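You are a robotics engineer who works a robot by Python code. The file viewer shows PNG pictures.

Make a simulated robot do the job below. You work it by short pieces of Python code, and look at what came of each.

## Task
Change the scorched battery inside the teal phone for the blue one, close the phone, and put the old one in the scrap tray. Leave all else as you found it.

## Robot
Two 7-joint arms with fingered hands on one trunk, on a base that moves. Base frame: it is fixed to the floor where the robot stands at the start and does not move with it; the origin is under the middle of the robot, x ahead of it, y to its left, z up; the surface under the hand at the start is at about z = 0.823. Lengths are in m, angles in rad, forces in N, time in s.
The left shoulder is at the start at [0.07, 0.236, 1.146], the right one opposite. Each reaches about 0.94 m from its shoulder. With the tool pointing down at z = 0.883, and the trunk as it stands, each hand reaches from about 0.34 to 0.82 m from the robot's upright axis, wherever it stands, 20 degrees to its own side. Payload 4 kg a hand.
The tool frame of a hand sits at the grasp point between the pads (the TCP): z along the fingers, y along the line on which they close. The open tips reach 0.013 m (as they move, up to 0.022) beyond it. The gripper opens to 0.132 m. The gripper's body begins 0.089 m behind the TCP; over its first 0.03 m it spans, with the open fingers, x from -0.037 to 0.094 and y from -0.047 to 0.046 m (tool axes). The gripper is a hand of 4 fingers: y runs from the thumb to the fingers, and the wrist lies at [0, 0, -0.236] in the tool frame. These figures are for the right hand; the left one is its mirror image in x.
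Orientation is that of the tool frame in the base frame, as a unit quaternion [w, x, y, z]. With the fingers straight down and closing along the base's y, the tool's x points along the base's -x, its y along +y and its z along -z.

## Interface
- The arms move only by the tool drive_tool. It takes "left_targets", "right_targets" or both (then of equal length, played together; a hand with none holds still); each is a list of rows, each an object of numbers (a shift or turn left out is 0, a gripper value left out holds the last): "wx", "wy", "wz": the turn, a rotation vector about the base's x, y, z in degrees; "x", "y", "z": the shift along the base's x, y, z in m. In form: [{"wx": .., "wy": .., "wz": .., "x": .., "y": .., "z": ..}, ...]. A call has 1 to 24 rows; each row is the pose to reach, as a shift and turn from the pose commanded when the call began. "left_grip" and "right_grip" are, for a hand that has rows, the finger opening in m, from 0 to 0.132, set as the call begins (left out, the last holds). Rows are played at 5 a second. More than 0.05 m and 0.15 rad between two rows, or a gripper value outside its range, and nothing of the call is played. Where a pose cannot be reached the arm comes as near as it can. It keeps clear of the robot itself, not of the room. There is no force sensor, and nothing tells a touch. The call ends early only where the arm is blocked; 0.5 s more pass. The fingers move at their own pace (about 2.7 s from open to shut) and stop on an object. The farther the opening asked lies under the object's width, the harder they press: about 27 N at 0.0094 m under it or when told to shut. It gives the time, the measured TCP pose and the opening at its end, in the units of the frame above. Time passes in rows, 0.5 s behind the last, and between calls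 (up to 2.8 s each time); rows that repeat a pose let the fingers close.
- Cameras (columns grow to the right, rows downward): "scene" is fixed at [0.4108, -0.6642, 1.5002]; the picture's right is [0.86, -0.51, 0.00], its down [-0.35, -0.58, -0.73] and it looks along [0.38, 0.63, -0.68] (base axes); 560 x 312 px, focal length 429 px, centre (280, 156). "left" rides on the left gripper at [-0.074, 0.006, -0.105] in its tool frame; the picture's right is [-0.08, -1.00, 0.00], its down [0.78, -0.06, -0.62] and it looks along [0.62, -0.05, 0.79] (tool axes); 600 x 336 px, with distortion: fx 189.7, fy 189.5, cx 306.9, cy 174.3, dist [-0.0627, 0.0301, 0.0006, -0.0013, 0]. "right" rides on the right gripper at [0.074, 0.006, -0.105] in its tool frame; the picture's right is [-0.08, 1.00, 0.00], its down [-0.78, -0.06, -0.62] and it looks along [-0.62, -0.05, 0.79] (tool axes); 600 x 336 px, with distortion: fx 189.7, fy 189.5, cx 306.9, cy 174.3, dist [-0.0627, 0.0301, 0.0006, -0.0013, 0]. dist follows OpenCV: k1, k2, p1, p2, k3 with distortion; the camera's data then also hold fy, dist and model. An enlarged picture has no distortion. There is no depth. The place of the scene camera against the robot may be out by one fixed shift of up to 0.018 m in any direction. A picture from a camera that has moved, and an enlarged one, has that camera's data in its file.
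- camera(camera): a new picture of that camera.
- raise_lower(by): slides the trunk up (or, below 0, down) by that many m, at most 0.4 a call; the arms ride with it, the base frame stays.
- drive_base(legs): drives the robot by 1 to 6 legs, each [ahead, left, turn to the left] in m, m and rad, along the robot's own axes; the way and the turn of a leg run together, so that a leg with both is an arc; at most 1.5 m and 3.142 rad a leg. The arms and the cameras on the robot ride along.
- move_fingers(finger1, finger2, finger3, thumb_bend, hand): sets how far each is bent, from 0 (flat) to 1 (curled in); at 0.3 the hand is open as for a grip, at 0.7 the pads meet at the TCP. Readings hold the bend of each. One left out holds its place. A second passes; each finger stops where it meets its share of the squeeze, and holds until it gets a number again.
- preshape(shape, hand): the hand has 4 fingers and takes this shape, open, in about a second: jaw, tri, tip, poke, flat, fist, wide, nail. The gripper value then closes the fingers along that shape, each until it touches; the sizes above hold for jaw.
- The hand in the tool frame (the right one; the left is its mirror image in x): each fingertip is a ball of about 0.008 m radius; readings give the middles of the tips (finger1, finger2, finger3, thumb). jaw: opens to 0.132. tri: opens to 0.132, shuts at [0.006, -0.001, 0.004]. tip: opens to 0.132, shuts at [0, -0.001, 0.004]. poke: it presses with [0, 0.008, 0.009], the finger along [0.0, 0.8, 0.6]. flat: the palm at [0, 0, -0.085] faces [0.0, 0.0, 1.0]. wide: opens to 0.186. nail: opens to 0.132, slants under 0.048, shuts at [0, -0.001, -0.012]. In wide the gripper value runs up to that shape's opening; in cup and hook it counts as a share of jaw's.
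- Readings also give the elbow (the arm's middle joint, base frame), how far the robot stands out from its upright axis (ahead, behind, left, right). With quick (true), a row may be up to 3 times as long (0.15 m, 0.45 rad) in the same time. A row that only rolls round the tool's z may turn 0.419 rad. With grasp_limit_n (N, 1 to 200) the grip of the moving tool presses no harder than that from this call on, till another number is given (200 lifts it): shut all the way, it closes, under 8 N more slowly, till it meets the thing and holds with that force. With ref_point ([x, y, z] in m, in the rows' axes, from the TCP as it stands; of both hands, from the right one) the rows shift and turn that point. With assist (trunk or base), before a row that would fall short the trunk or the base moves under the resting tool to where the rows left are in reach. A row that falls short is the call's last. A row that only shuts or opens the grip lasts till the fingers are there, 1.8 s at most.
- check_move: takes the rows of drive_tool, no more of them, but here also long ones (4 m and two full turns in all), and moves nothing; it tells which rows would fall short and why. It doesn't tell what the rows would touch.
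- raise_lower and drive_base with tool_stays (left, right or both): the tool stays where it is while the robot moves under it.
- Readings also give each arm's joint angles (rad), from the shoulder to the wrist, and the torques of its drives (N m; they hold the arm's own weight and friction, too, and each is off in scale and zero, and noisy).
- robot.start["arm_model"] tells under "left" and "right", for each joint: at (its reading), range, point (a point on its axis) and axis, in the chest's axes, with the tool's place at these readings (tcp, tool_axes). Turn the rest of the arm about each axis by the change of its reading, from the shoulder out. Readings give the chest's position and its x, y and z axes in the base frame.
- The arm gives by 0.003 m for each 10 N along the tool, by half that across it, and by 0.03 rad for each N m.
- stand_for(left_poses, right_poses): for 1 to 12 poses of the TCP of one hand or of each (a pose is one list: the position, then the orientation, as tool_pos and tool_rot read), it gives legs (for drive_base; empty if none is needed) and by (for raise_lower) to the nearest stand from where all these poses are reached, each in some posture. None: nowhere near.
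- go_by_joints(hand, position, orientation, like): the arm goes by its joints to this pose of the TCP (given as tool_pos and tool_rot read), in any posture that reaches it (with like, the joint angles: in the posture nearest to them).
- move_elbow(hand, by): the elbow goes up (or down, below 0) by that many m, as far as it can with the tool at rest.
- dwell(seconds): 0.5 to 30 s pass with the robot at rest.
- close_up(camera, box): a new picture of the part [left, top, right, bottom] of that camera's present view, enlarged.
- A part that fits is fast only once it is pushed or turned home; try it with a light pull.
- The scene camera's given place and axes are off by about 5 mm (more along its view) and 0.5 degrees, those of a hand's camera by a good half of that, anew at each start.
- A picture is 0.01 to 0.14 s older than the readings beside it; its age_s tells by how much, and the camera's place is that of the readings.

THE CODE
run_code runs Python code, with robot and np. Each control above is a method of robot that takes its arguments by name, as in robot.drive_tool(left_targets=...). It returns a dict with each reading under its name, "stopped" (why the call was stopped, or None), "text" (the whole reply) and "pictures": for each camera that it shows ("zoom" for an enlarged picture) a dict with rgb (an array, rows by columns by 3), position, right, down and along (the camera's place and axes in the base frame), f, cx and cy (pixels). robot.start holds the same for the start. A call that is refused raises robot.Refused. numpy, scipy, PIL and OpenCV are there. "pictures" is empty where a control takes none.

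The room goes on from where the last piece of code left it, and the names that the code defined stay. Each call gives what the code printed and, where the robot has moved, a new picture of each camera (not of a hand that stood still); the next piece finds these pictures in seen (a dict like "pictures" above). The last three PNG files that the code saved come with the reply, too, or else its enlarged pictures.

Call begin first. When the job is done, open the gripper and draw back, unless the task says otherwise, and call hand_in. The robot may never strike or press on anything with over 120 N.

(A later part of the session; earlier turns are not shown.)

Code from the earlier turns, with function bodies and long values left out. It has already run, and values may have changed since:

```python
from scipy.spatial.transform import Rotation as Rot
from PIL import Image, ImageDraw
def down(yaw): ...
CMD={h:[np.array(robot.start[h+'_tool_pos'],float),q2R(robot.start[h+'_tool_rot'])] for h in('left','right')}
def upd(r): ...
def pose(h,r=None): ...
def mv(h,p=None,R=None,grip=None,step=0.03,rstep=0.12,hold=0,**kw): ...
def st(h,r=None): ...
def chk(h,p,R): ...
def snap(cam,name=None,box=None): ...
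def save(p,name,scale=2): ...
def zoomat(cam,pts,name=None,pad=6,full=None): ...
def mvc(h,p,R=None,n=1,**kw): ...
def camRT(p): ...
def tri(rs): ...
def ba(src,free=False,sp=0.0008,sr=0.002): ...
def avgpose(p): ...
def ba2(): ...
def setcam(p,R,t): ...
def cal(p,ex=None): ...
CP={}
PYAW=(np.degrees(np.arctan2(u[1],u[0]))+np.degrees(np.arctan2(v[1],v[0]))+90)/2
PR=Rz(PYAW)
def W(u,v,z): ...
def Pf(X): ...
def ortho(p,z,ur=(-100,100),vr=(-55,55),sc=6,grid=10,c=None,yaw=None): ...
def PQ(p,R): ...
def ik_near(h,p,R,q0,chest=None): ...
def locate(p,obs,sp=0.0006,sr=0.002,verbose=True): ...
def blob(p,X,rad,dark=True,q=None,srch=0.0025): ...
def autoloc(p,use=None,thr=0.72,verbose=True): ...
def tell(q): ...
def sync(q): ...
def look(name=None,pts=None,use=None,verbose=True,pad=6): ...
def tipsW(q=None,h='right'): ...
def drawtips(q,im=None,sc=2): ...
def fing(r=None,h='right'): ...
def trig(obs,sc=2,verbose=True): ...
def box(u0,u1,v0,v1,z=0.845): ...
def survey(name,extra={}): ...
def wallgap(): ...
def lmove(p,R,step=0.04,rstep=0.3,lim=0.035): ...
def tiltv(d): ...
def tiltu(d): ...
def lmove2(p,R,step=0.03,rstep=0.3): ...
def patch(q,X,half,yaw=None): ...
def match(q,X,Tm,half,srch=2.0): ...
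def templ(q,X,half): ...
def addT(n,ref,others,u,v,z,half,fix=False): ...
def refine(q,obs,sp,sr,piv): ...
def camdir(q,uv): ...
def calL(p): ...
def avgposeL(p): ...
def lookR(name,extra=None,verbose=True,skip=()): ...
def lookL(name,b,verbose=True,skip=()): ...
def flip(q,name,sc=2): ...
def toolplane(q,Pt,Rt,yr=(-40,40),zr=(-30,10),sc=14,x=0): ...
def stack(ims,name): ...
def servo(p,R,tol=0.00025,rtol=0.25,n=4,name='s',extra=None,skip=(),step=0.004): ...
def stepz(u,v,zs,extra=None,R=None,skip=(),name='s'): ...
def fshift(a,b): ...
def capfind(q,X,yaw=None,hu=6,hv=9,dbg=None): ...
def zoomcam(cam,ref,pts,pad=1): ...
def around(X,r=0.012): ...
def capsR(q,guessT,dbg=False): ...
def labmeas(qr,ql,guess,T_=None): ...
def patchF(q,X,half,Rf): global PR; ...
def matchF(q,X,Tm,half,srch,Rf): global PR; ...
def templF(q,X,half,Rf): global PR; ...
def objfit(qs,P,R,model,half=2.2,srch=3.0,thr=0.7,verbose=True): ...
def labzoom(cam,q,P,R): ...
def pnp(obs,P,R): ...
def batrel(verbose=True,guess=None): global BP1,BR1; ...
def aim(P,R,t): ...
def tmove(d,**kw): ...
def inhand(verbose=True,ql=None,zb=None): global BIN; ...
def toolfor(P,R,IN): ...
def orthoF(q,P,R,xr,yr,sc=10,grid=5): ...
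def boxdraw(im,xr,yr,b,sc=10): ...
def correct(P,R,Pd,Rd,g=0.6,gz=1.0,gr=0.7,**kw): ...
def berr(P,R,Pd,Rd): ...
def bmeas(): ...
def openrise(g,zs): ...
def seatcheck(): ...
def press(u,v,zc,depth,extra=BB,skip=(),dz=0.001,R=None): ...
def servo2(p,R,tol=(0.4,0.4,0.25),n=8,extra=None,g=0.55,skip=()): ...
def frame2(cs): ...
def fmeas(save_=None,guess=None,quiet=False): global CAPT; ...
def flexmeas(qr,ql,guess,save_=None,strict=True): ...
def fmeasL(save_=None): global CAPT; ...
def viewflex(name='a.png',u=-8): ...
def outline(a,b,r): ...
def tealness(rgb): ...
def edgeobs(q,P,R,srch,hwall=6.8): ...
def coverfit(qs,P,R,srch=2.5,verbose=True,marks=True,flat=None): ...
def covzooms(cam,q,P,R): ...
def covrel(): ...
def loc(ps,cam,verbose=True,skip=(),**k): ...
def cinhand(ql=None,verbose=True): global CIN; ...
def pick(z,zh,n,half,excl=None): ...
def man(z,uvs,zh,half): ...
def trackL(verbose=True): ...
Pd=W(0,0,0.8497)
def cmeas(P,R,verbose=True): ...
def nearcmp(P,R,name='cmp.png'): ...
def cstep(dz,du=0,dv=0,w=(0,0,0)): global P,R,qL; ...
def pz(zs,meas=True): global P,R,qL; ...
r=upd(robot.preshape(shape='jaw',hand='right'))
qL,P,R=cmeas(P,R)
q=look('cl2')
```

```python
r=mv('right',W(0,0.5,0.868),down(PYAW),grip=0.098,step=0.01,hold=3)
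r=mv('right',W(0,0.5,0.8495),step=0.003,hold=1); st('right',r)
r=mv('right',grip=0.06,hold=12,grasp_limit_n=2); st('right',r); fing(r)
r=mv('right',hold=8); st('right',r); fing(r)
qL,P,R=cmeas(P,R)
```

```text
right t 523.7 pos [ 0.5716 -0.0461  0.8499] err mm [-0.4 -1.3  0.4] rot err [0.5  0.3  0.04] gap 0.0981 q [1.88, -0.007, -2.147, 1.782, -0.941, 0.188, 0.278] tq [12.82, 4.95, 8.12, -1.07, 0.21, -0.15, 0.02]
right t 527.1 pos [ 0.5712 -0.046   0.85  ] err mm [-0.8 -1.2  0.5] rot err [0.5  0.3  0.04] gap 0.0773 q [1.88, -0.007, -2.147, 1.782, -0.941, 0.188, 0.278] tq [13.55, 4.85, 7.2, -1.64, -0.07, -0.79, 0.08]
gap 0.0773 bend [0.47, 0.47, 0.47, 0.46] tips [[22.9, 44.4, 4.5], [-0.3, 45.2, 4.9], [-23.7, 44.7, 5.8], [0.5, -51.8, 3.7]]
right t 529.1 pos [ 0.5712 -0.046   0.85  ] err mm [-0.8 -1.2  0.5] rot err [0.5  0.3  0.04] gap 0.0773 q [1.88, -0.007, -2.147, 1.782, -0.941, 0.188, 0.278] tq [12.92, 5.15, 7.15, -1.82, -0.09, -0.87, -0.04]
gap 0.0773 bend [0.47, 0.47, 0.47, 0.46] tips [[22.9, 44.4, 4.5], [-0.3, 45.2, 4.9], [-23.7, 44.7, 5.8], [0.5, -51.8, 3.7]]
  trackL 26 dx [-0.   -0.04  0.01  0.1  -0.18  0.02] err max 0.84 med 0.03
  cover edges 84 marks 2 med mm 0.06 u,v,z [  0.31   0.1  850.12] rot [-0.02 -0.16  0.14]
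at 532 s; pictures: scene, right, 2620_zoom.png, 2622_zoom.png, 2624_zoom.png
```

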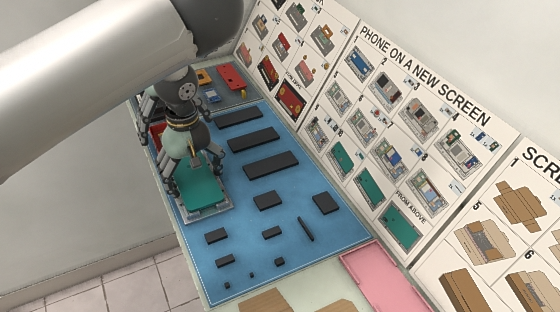

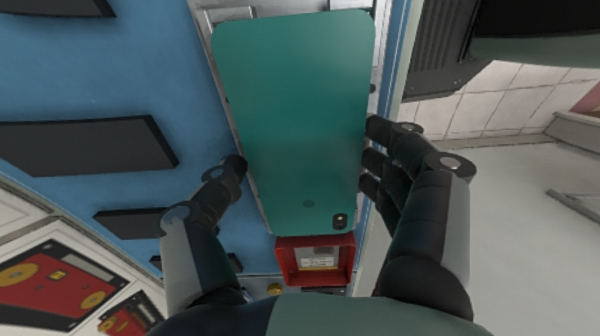

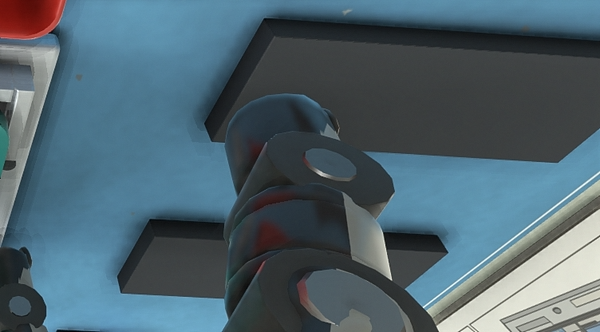

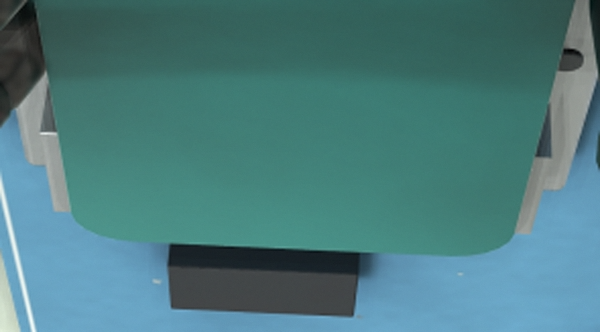

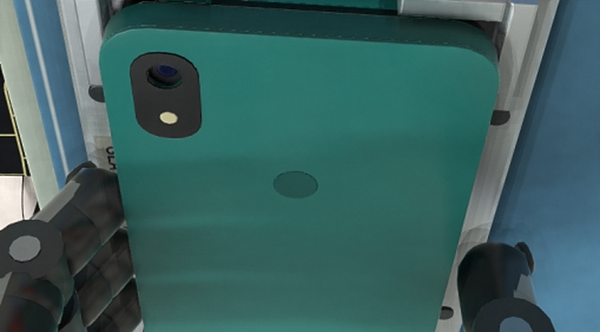

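```python
r=mv('right',W(0,2.5,0.8495),step=0.001,hold=10,grip=0.06,grasp_limit_n=3); st('right',r); fing(r)
qL,P,R=cmeas(P,R)
pz([0.8505,0.8515,0.8525])
fing()
save(zoomcam('left',qL,box(-30,92,-60,60,0.845)),'pull.png',2)
```

```text
right t 536.8 pos [ 0.5699 -0.0449  0.8503] err mm [-0.1 -0.2  0.8] rot err [0.5  0.3  0.04] gap 0.0744 q [1.88, -0.007, -2.143, 1.785, -0.941, 0.187, 0.281] tq [12.39, 5.73, 7.15, -2.37, 0.05, -0.9, -0.02]
gap 0.0744 bend [0.49, 0.49, 0.49, 0.47] tips [[23.8, 43.5, 4.5], [0.0, 42.0, 4.6], [-23.4, 42.9, 4.7], [-0.6, -50.7, 4.6]]
  trackL 25 dx [-0.   -0.07  0.03  0.13 -0.2   0.07] err max 0.22 med 0.02
  cover edges 85 marks 2 med mm 0.08 u,v,z [  0.19   0.1  850.04] rot [ 0.03 -0.14  0.11]
cmd 850.5 read 850.3 lag -0.2 tq [12.61, 4.68, 7.59, -2.84] cover [0.19 0.09 0.35] [ 0.06 -0.13  0.11]
cmd 851.5 read 851.6 lag 0.1 tq [14.23, 5.01, 8.29, -2.06] cover [0.13 0.11 0.31] [ 0.04 -0.12  0.12]
cmd 852.5 read 852.6 lag 0.1 tq [13.55, 6.59, 8.41, -1.71] cover [0.13 0.12 0.3 ] [ 0.02 -0.14  0.11]
gap 0.074 bend [0.49, 0.49, 0.49, 0.47] tips [[23.8, 43.5, 4.5], [0.0, 42.0, 4.6], [-23.4, 42.9, 4.7], [-0.6, -50.7, 4.6]]
at 538 s; pictures: scene, right, pull.png
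```

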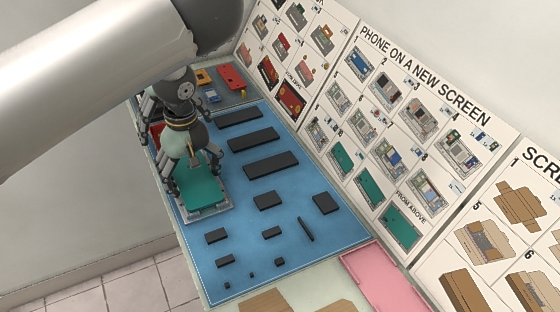

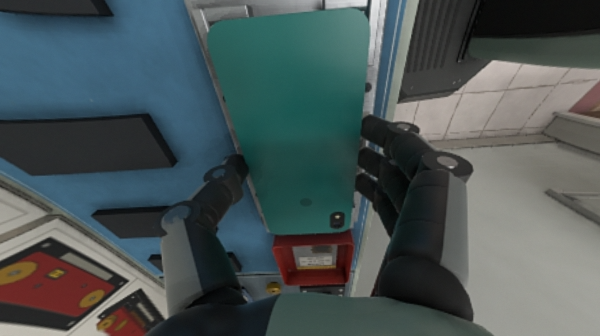

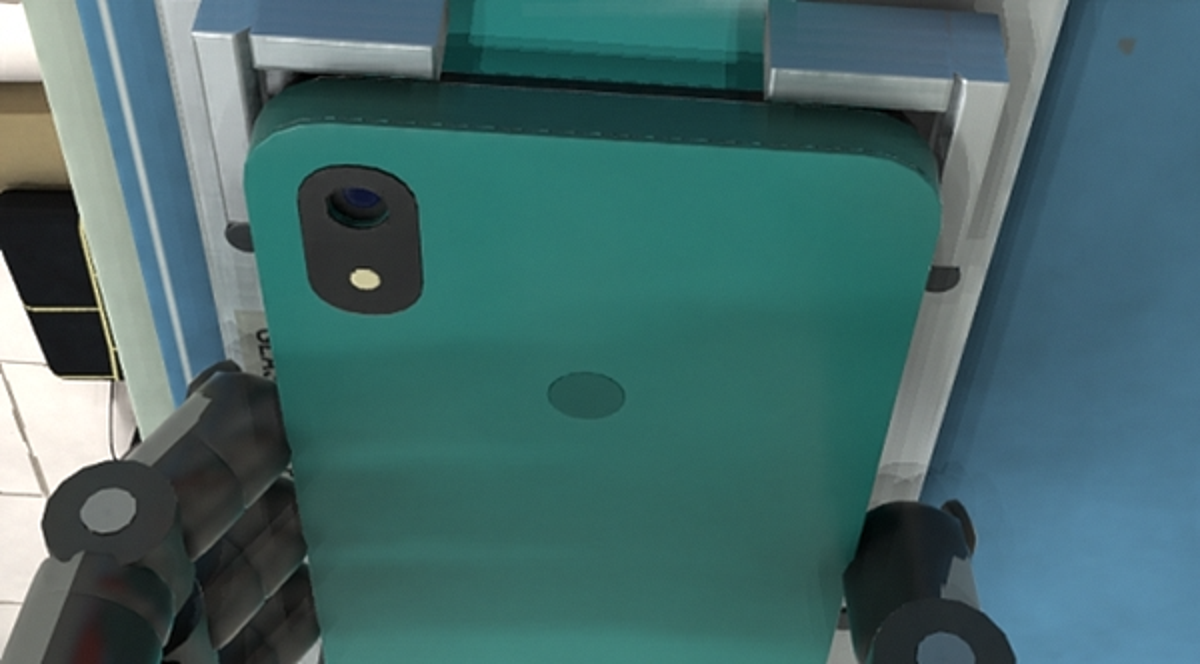

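```python
r=mv('right',W(0,1.5,0.851),step=0.001,grip=0.1,hold=8); st('right',r)
r=mv('right',W(0,1,0.865),step=0.004)
r=mv('right',W(0,-1,0.895),down(PYAW),step=0.012,hold=1,grasp_limit_n=200)
r=upd(robot.preshape(shape='poke',hand='right'))
r=mv('right',W(0,-1,0.874),down(PYAW),step=0.008,hold=1)
r=mv('right',W(0,-1,0.867),step=0.002,hold=1)
pz([0.862,0.858,0.856],meas=False)
r=mv('right',W(0,-1,0.876),step=0.004)
r=mv('right',W(-15,0,0.905),down(PYAW),step=0.012,hold=1)
r=upd(robot.preshape(shape='jaw',hand='right')); fing(r)
qL,P,R=cmeas(P,R)
q=look('cl3')
Ps,Rs=coverfit(covzooms('right',q,P,R)+covzooms('left',qL,P,R),P,R)
save(zoomcam('right',q,box(-100,100,-60,60,0.845)),'fin1.png',2)
```

```text
right t 541.7 pos [ 0.5713 -0.0454  0.852 ] err mm [ 0.3 -0.7  1. ] rot err [0.5  0.3  0.04] gap 0.1002 q [1.881, -0.007, -2.142, 1.782, -0.944, 0.192, 0.279] tq [12.21, 4.86, 7.76, -1.65, 0.11, -0.08, 0.03]
cmd 862.0 read 863.7 lag 1.7 tq [11.7, 4.92, 6.54, -0.5]
cmd 858.0 read 863.7 lag 5.7 tq [9.21, 2.13, 4.2, 1.5]
cmd 856.0 read 864.0 lag 8.0 tq [7.08, -0.45, 3.63, 0.44]
gap 0.1304 bend [0.33, 0.32, 0.32, 0.29] tips [[23.1, 69.4, 6.1], [-0.1, 69.8, 6.7], [-22.5, 69.7, 6.2], [-0.3, -72.3, 5.8]]
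  trackL 25 dx [ 0.12 -0.14  0.03  0.54 -0.05 -0.11] err max 0.21 med 0.03
  cover edges 85 marks 2 med mm 0.05 u,v,z [  0.35   0.12 850.12] rot [ 0.02 -0.19  0.13]
['sFa 0.74', 'sFb 0.78', 'sNa 0.73', 'sNb 0.69', 'k1 0.88']
loc: dx mm [-0.7   0.38  0.01] dr mrad [ 0.  -0.4 -0.5] px 0.28
true tool: u,v,z [-16.2521   0.1432   0.9061] rot about u,v,z [ 0.3  -0.42 -0.09]
  cover edges 161 marks 4 med mm 0.13 u,v,z [ -0.36   0.07 849.7 ] rot [-0.01 -0.08  0.1 ]
at 554 s; pictures: scene, right, fin1.png
```

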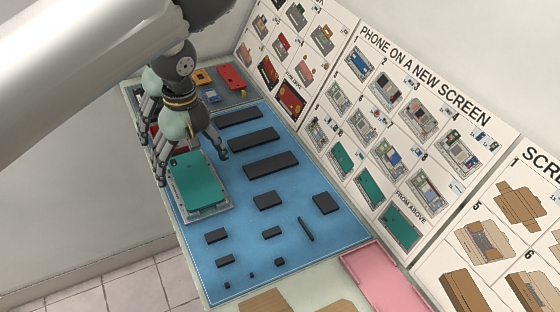

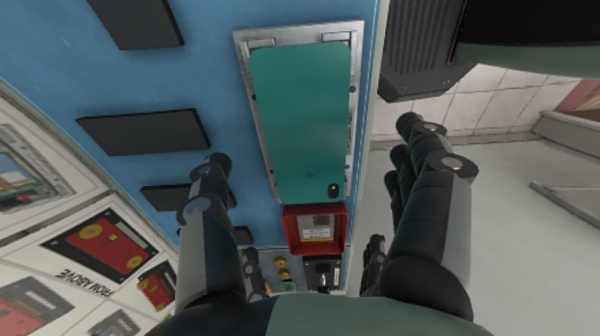

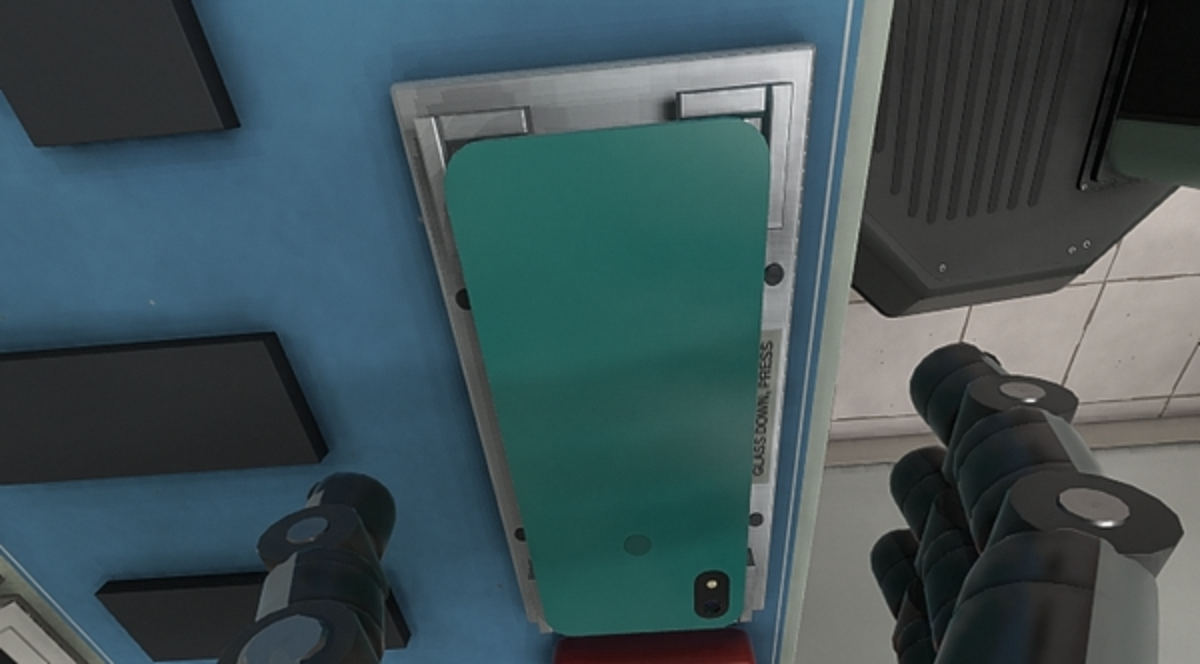

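```python
r=mv('right',W(-40,0,1.0),down(PYAW),step=0.025); st('right',r)
print(chk('right',[0.54,-0.22,1.04],down(60))['text'][:100])
r=mv('right',[0.54,-0.22,1.04],down(60),step=0.025,hold=1); st('right',r)
print('wall',wallgap())
r=lmove2(W(135,-10,1.02),CMD['left'][1]); print('wall',wallgap()); st('left')
```

```text
right t 555.9 pos [ 0.5688 -0.0851  1.0004] err mm [-0.2 -0.4  0.4] rot err [0.66 0.3  0.04] gap 0.1312 q [2.183, 0.183, -1.997, 1.955, -1.054, 0.447, 0.279] tq [10.79, 4.66, 7.1, -2.91, 0.0, -0.13, -0.02]
every row is in reach
right fingertips at the last pose, as now bent (base frame): [[0.465, -0.203, 1.036], [0.476, -0.183, 1.037], [0.488, -0.163, 1.037], [0.606, -0.258, 1.038]]
every row is in reach
right fingertips at the last pose, as now bent (base frame): [[0.465, -0.203, 
right t 557.7 pos [ 0.5389 -0.2194  1.0419] err mm [-1.1  0.6  1.9] rot err [ 0.67 -0.01  0.16] gap 0.1312 q [2.32, 0.6, -2.016, 2.248, -1.18, 0.471, 0.557] tq [9.04, -2.25, 6.88, -3.37, 0.01, -0.03, 0.04]
wall 0.042001500000000025
[0.588 0.08  0.921] elbow [0.4529, 0.3384, 1.3843] wall gap 0.032 0.497 [2.204, 0.604, -2.423, 2.108, -0.763, 0.272, -0.269]
[0.588 0.082 0.947] elbow [0.4381, 0.3359, 1.4069] wall gap 0.036 0.498 [2.285, 0.604, -2.435, 2.122, -0.764, 0.333, -0.255]
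[0.59  0.085 0.972] elbow [0.4273, 0.3412, 1.4163] wall gap 0.032 0.503 [2.335, 0.621, -2.417, 2.122, -0.799, 0.391, -0.258]
[0.591 0.087 0.997] elbow [0.4172, 0.336, 1.4304] wall gap 0.038 0.499 [2.412, 0.609, -2.44, 2.121, -0.787, 0.459, -0.25]
[0.592 0.088 1.021] elbow [0.4037, 0.3405, 1.4431] wall gap 0.034 0.503 [2.461, 0.621, -2.417, 2.114, -0.824, 0.518, -0.255]
wall 0.03437810000000002
left t 568.0 pos [0.5924 0.0878 1.0209] err mm [-1.8 -0.9  0.9] rot err [ 0.26  0.02 -0.22] gap 0.1318 q [2.461, 0.621, -2.417, 2.114, -0.824, 0.518, -0.255] tq [15.97, -3.23, 7.01, -3.94, 0.61, -0.05, -0.13]
at 568 s; pictures: scene, right, left
```

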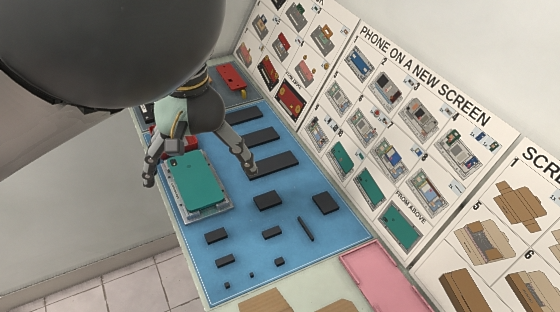

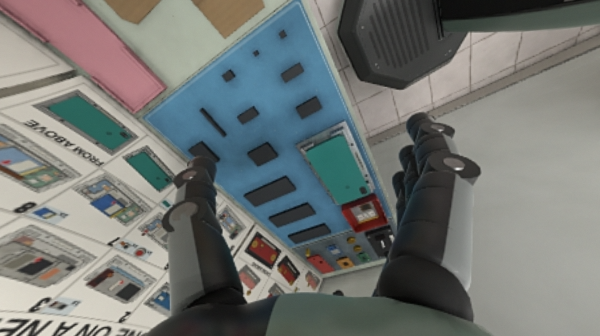

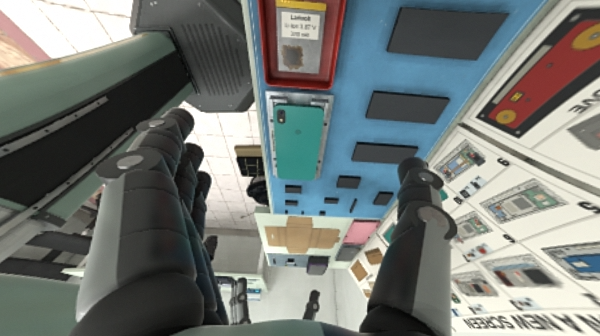

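```python
r=upd(robot.dwell(seconds=2))
a=robot.start['pictures']['scene']['rgb']; b=snap('scene')['rgb']
Image.fromarray(np.vstack([a,b])).resize((1120,1248),Image.BICUBIC).save('se.png')
f=snap('left'); z=zoomat('left',box(-100,225,-70,70,0.84),full=f); save(z,'lastL.png',2)
f=snap('right'); z=snap('right',None,[180,0,420,290]); save(z,'lastR.png',2)
```

```text
at 570 s; pictures: scene, se.png, lastL.png, lastR.png
```

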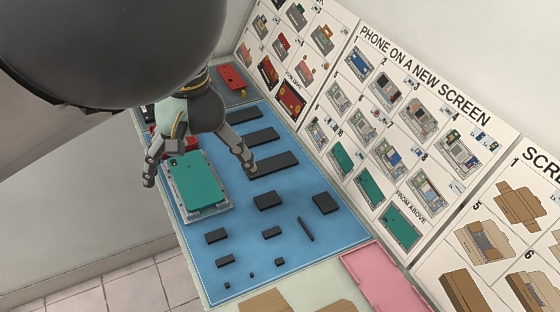

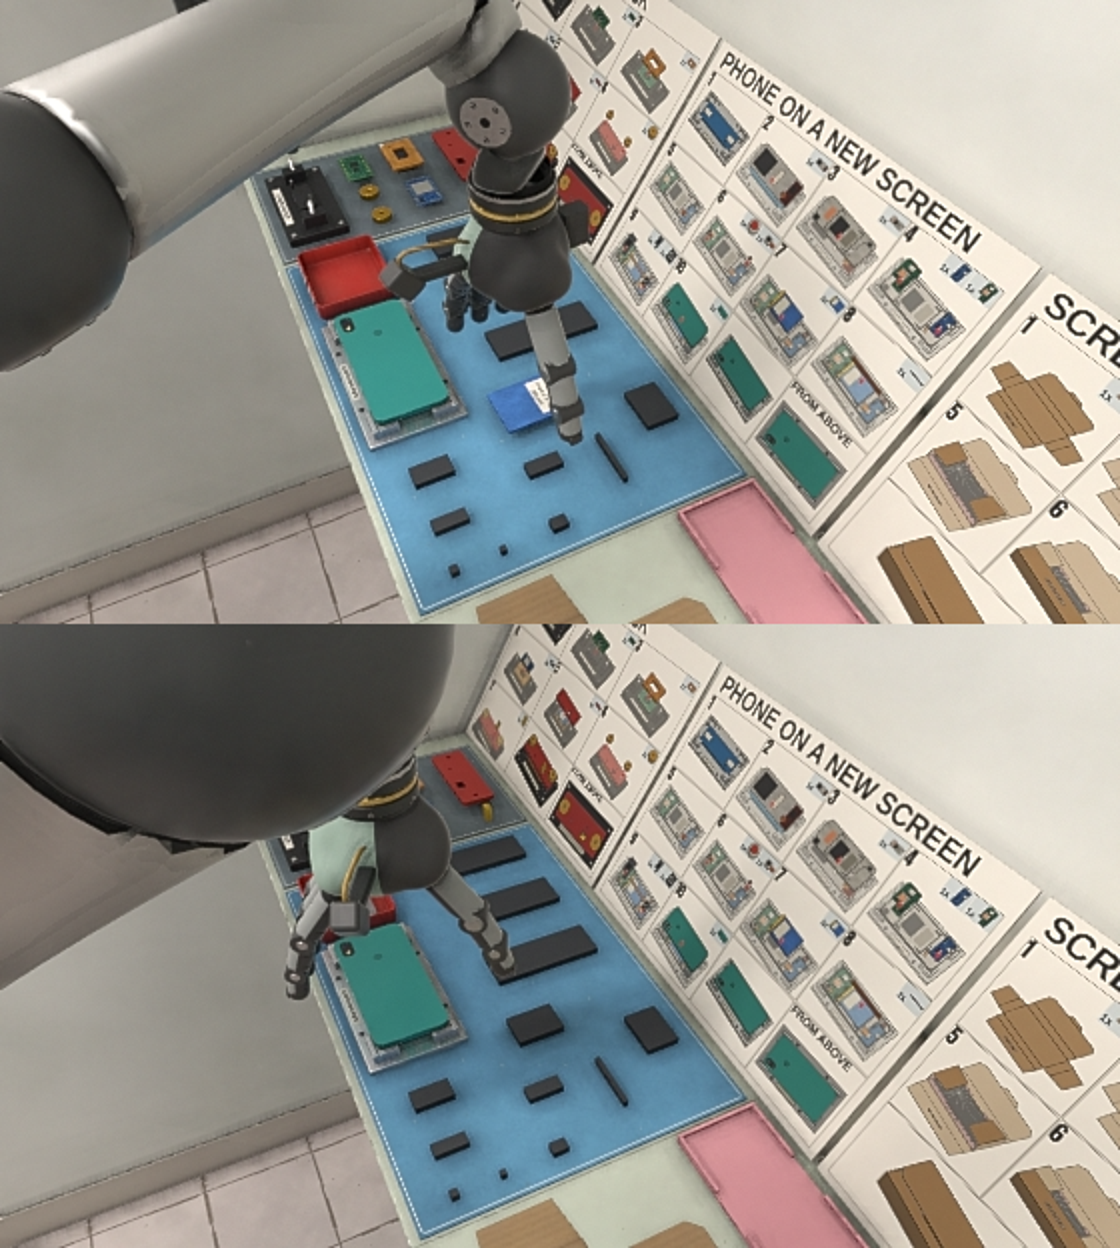

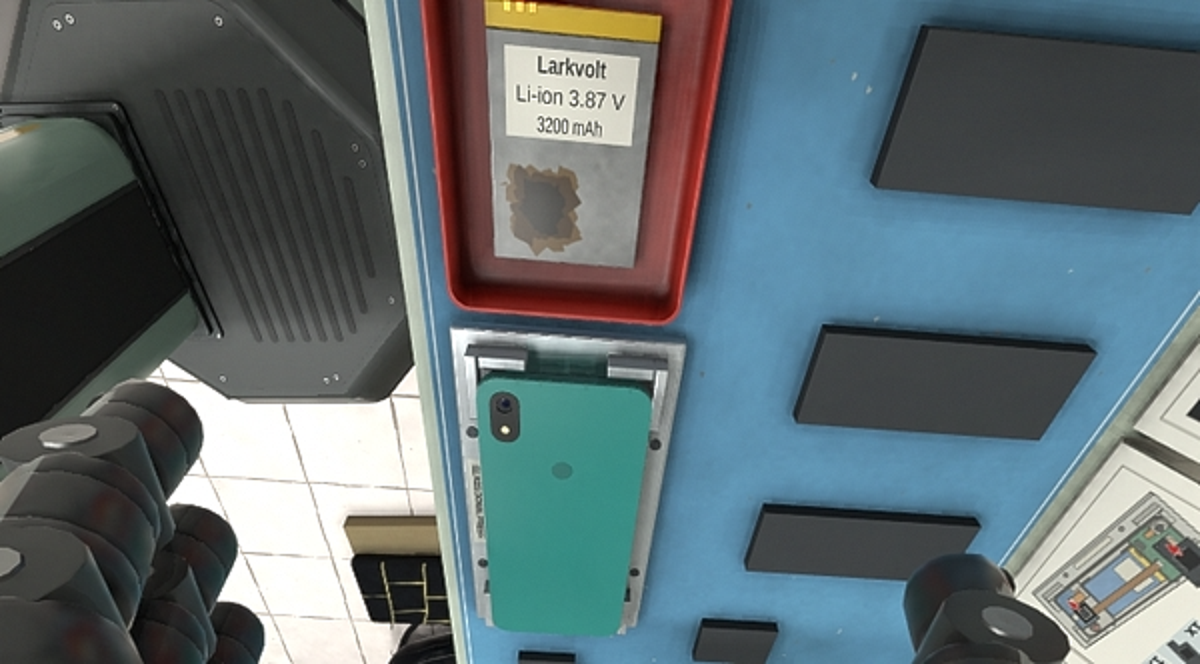

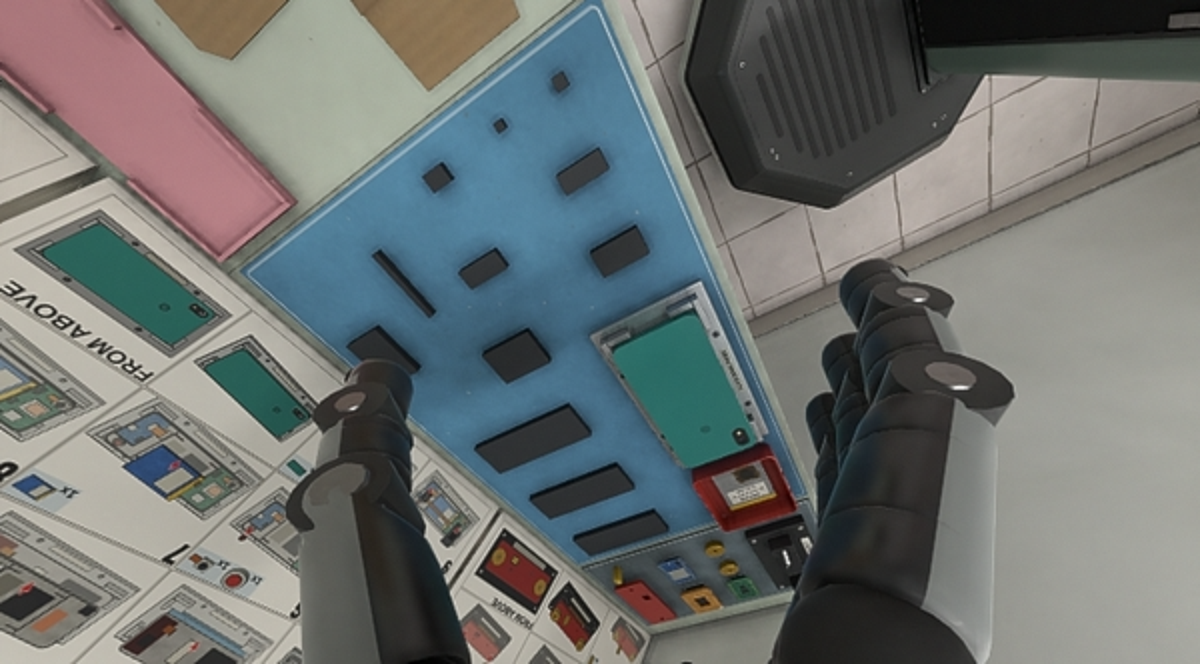

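Request:
hand_in()

```text
Handed in.
```

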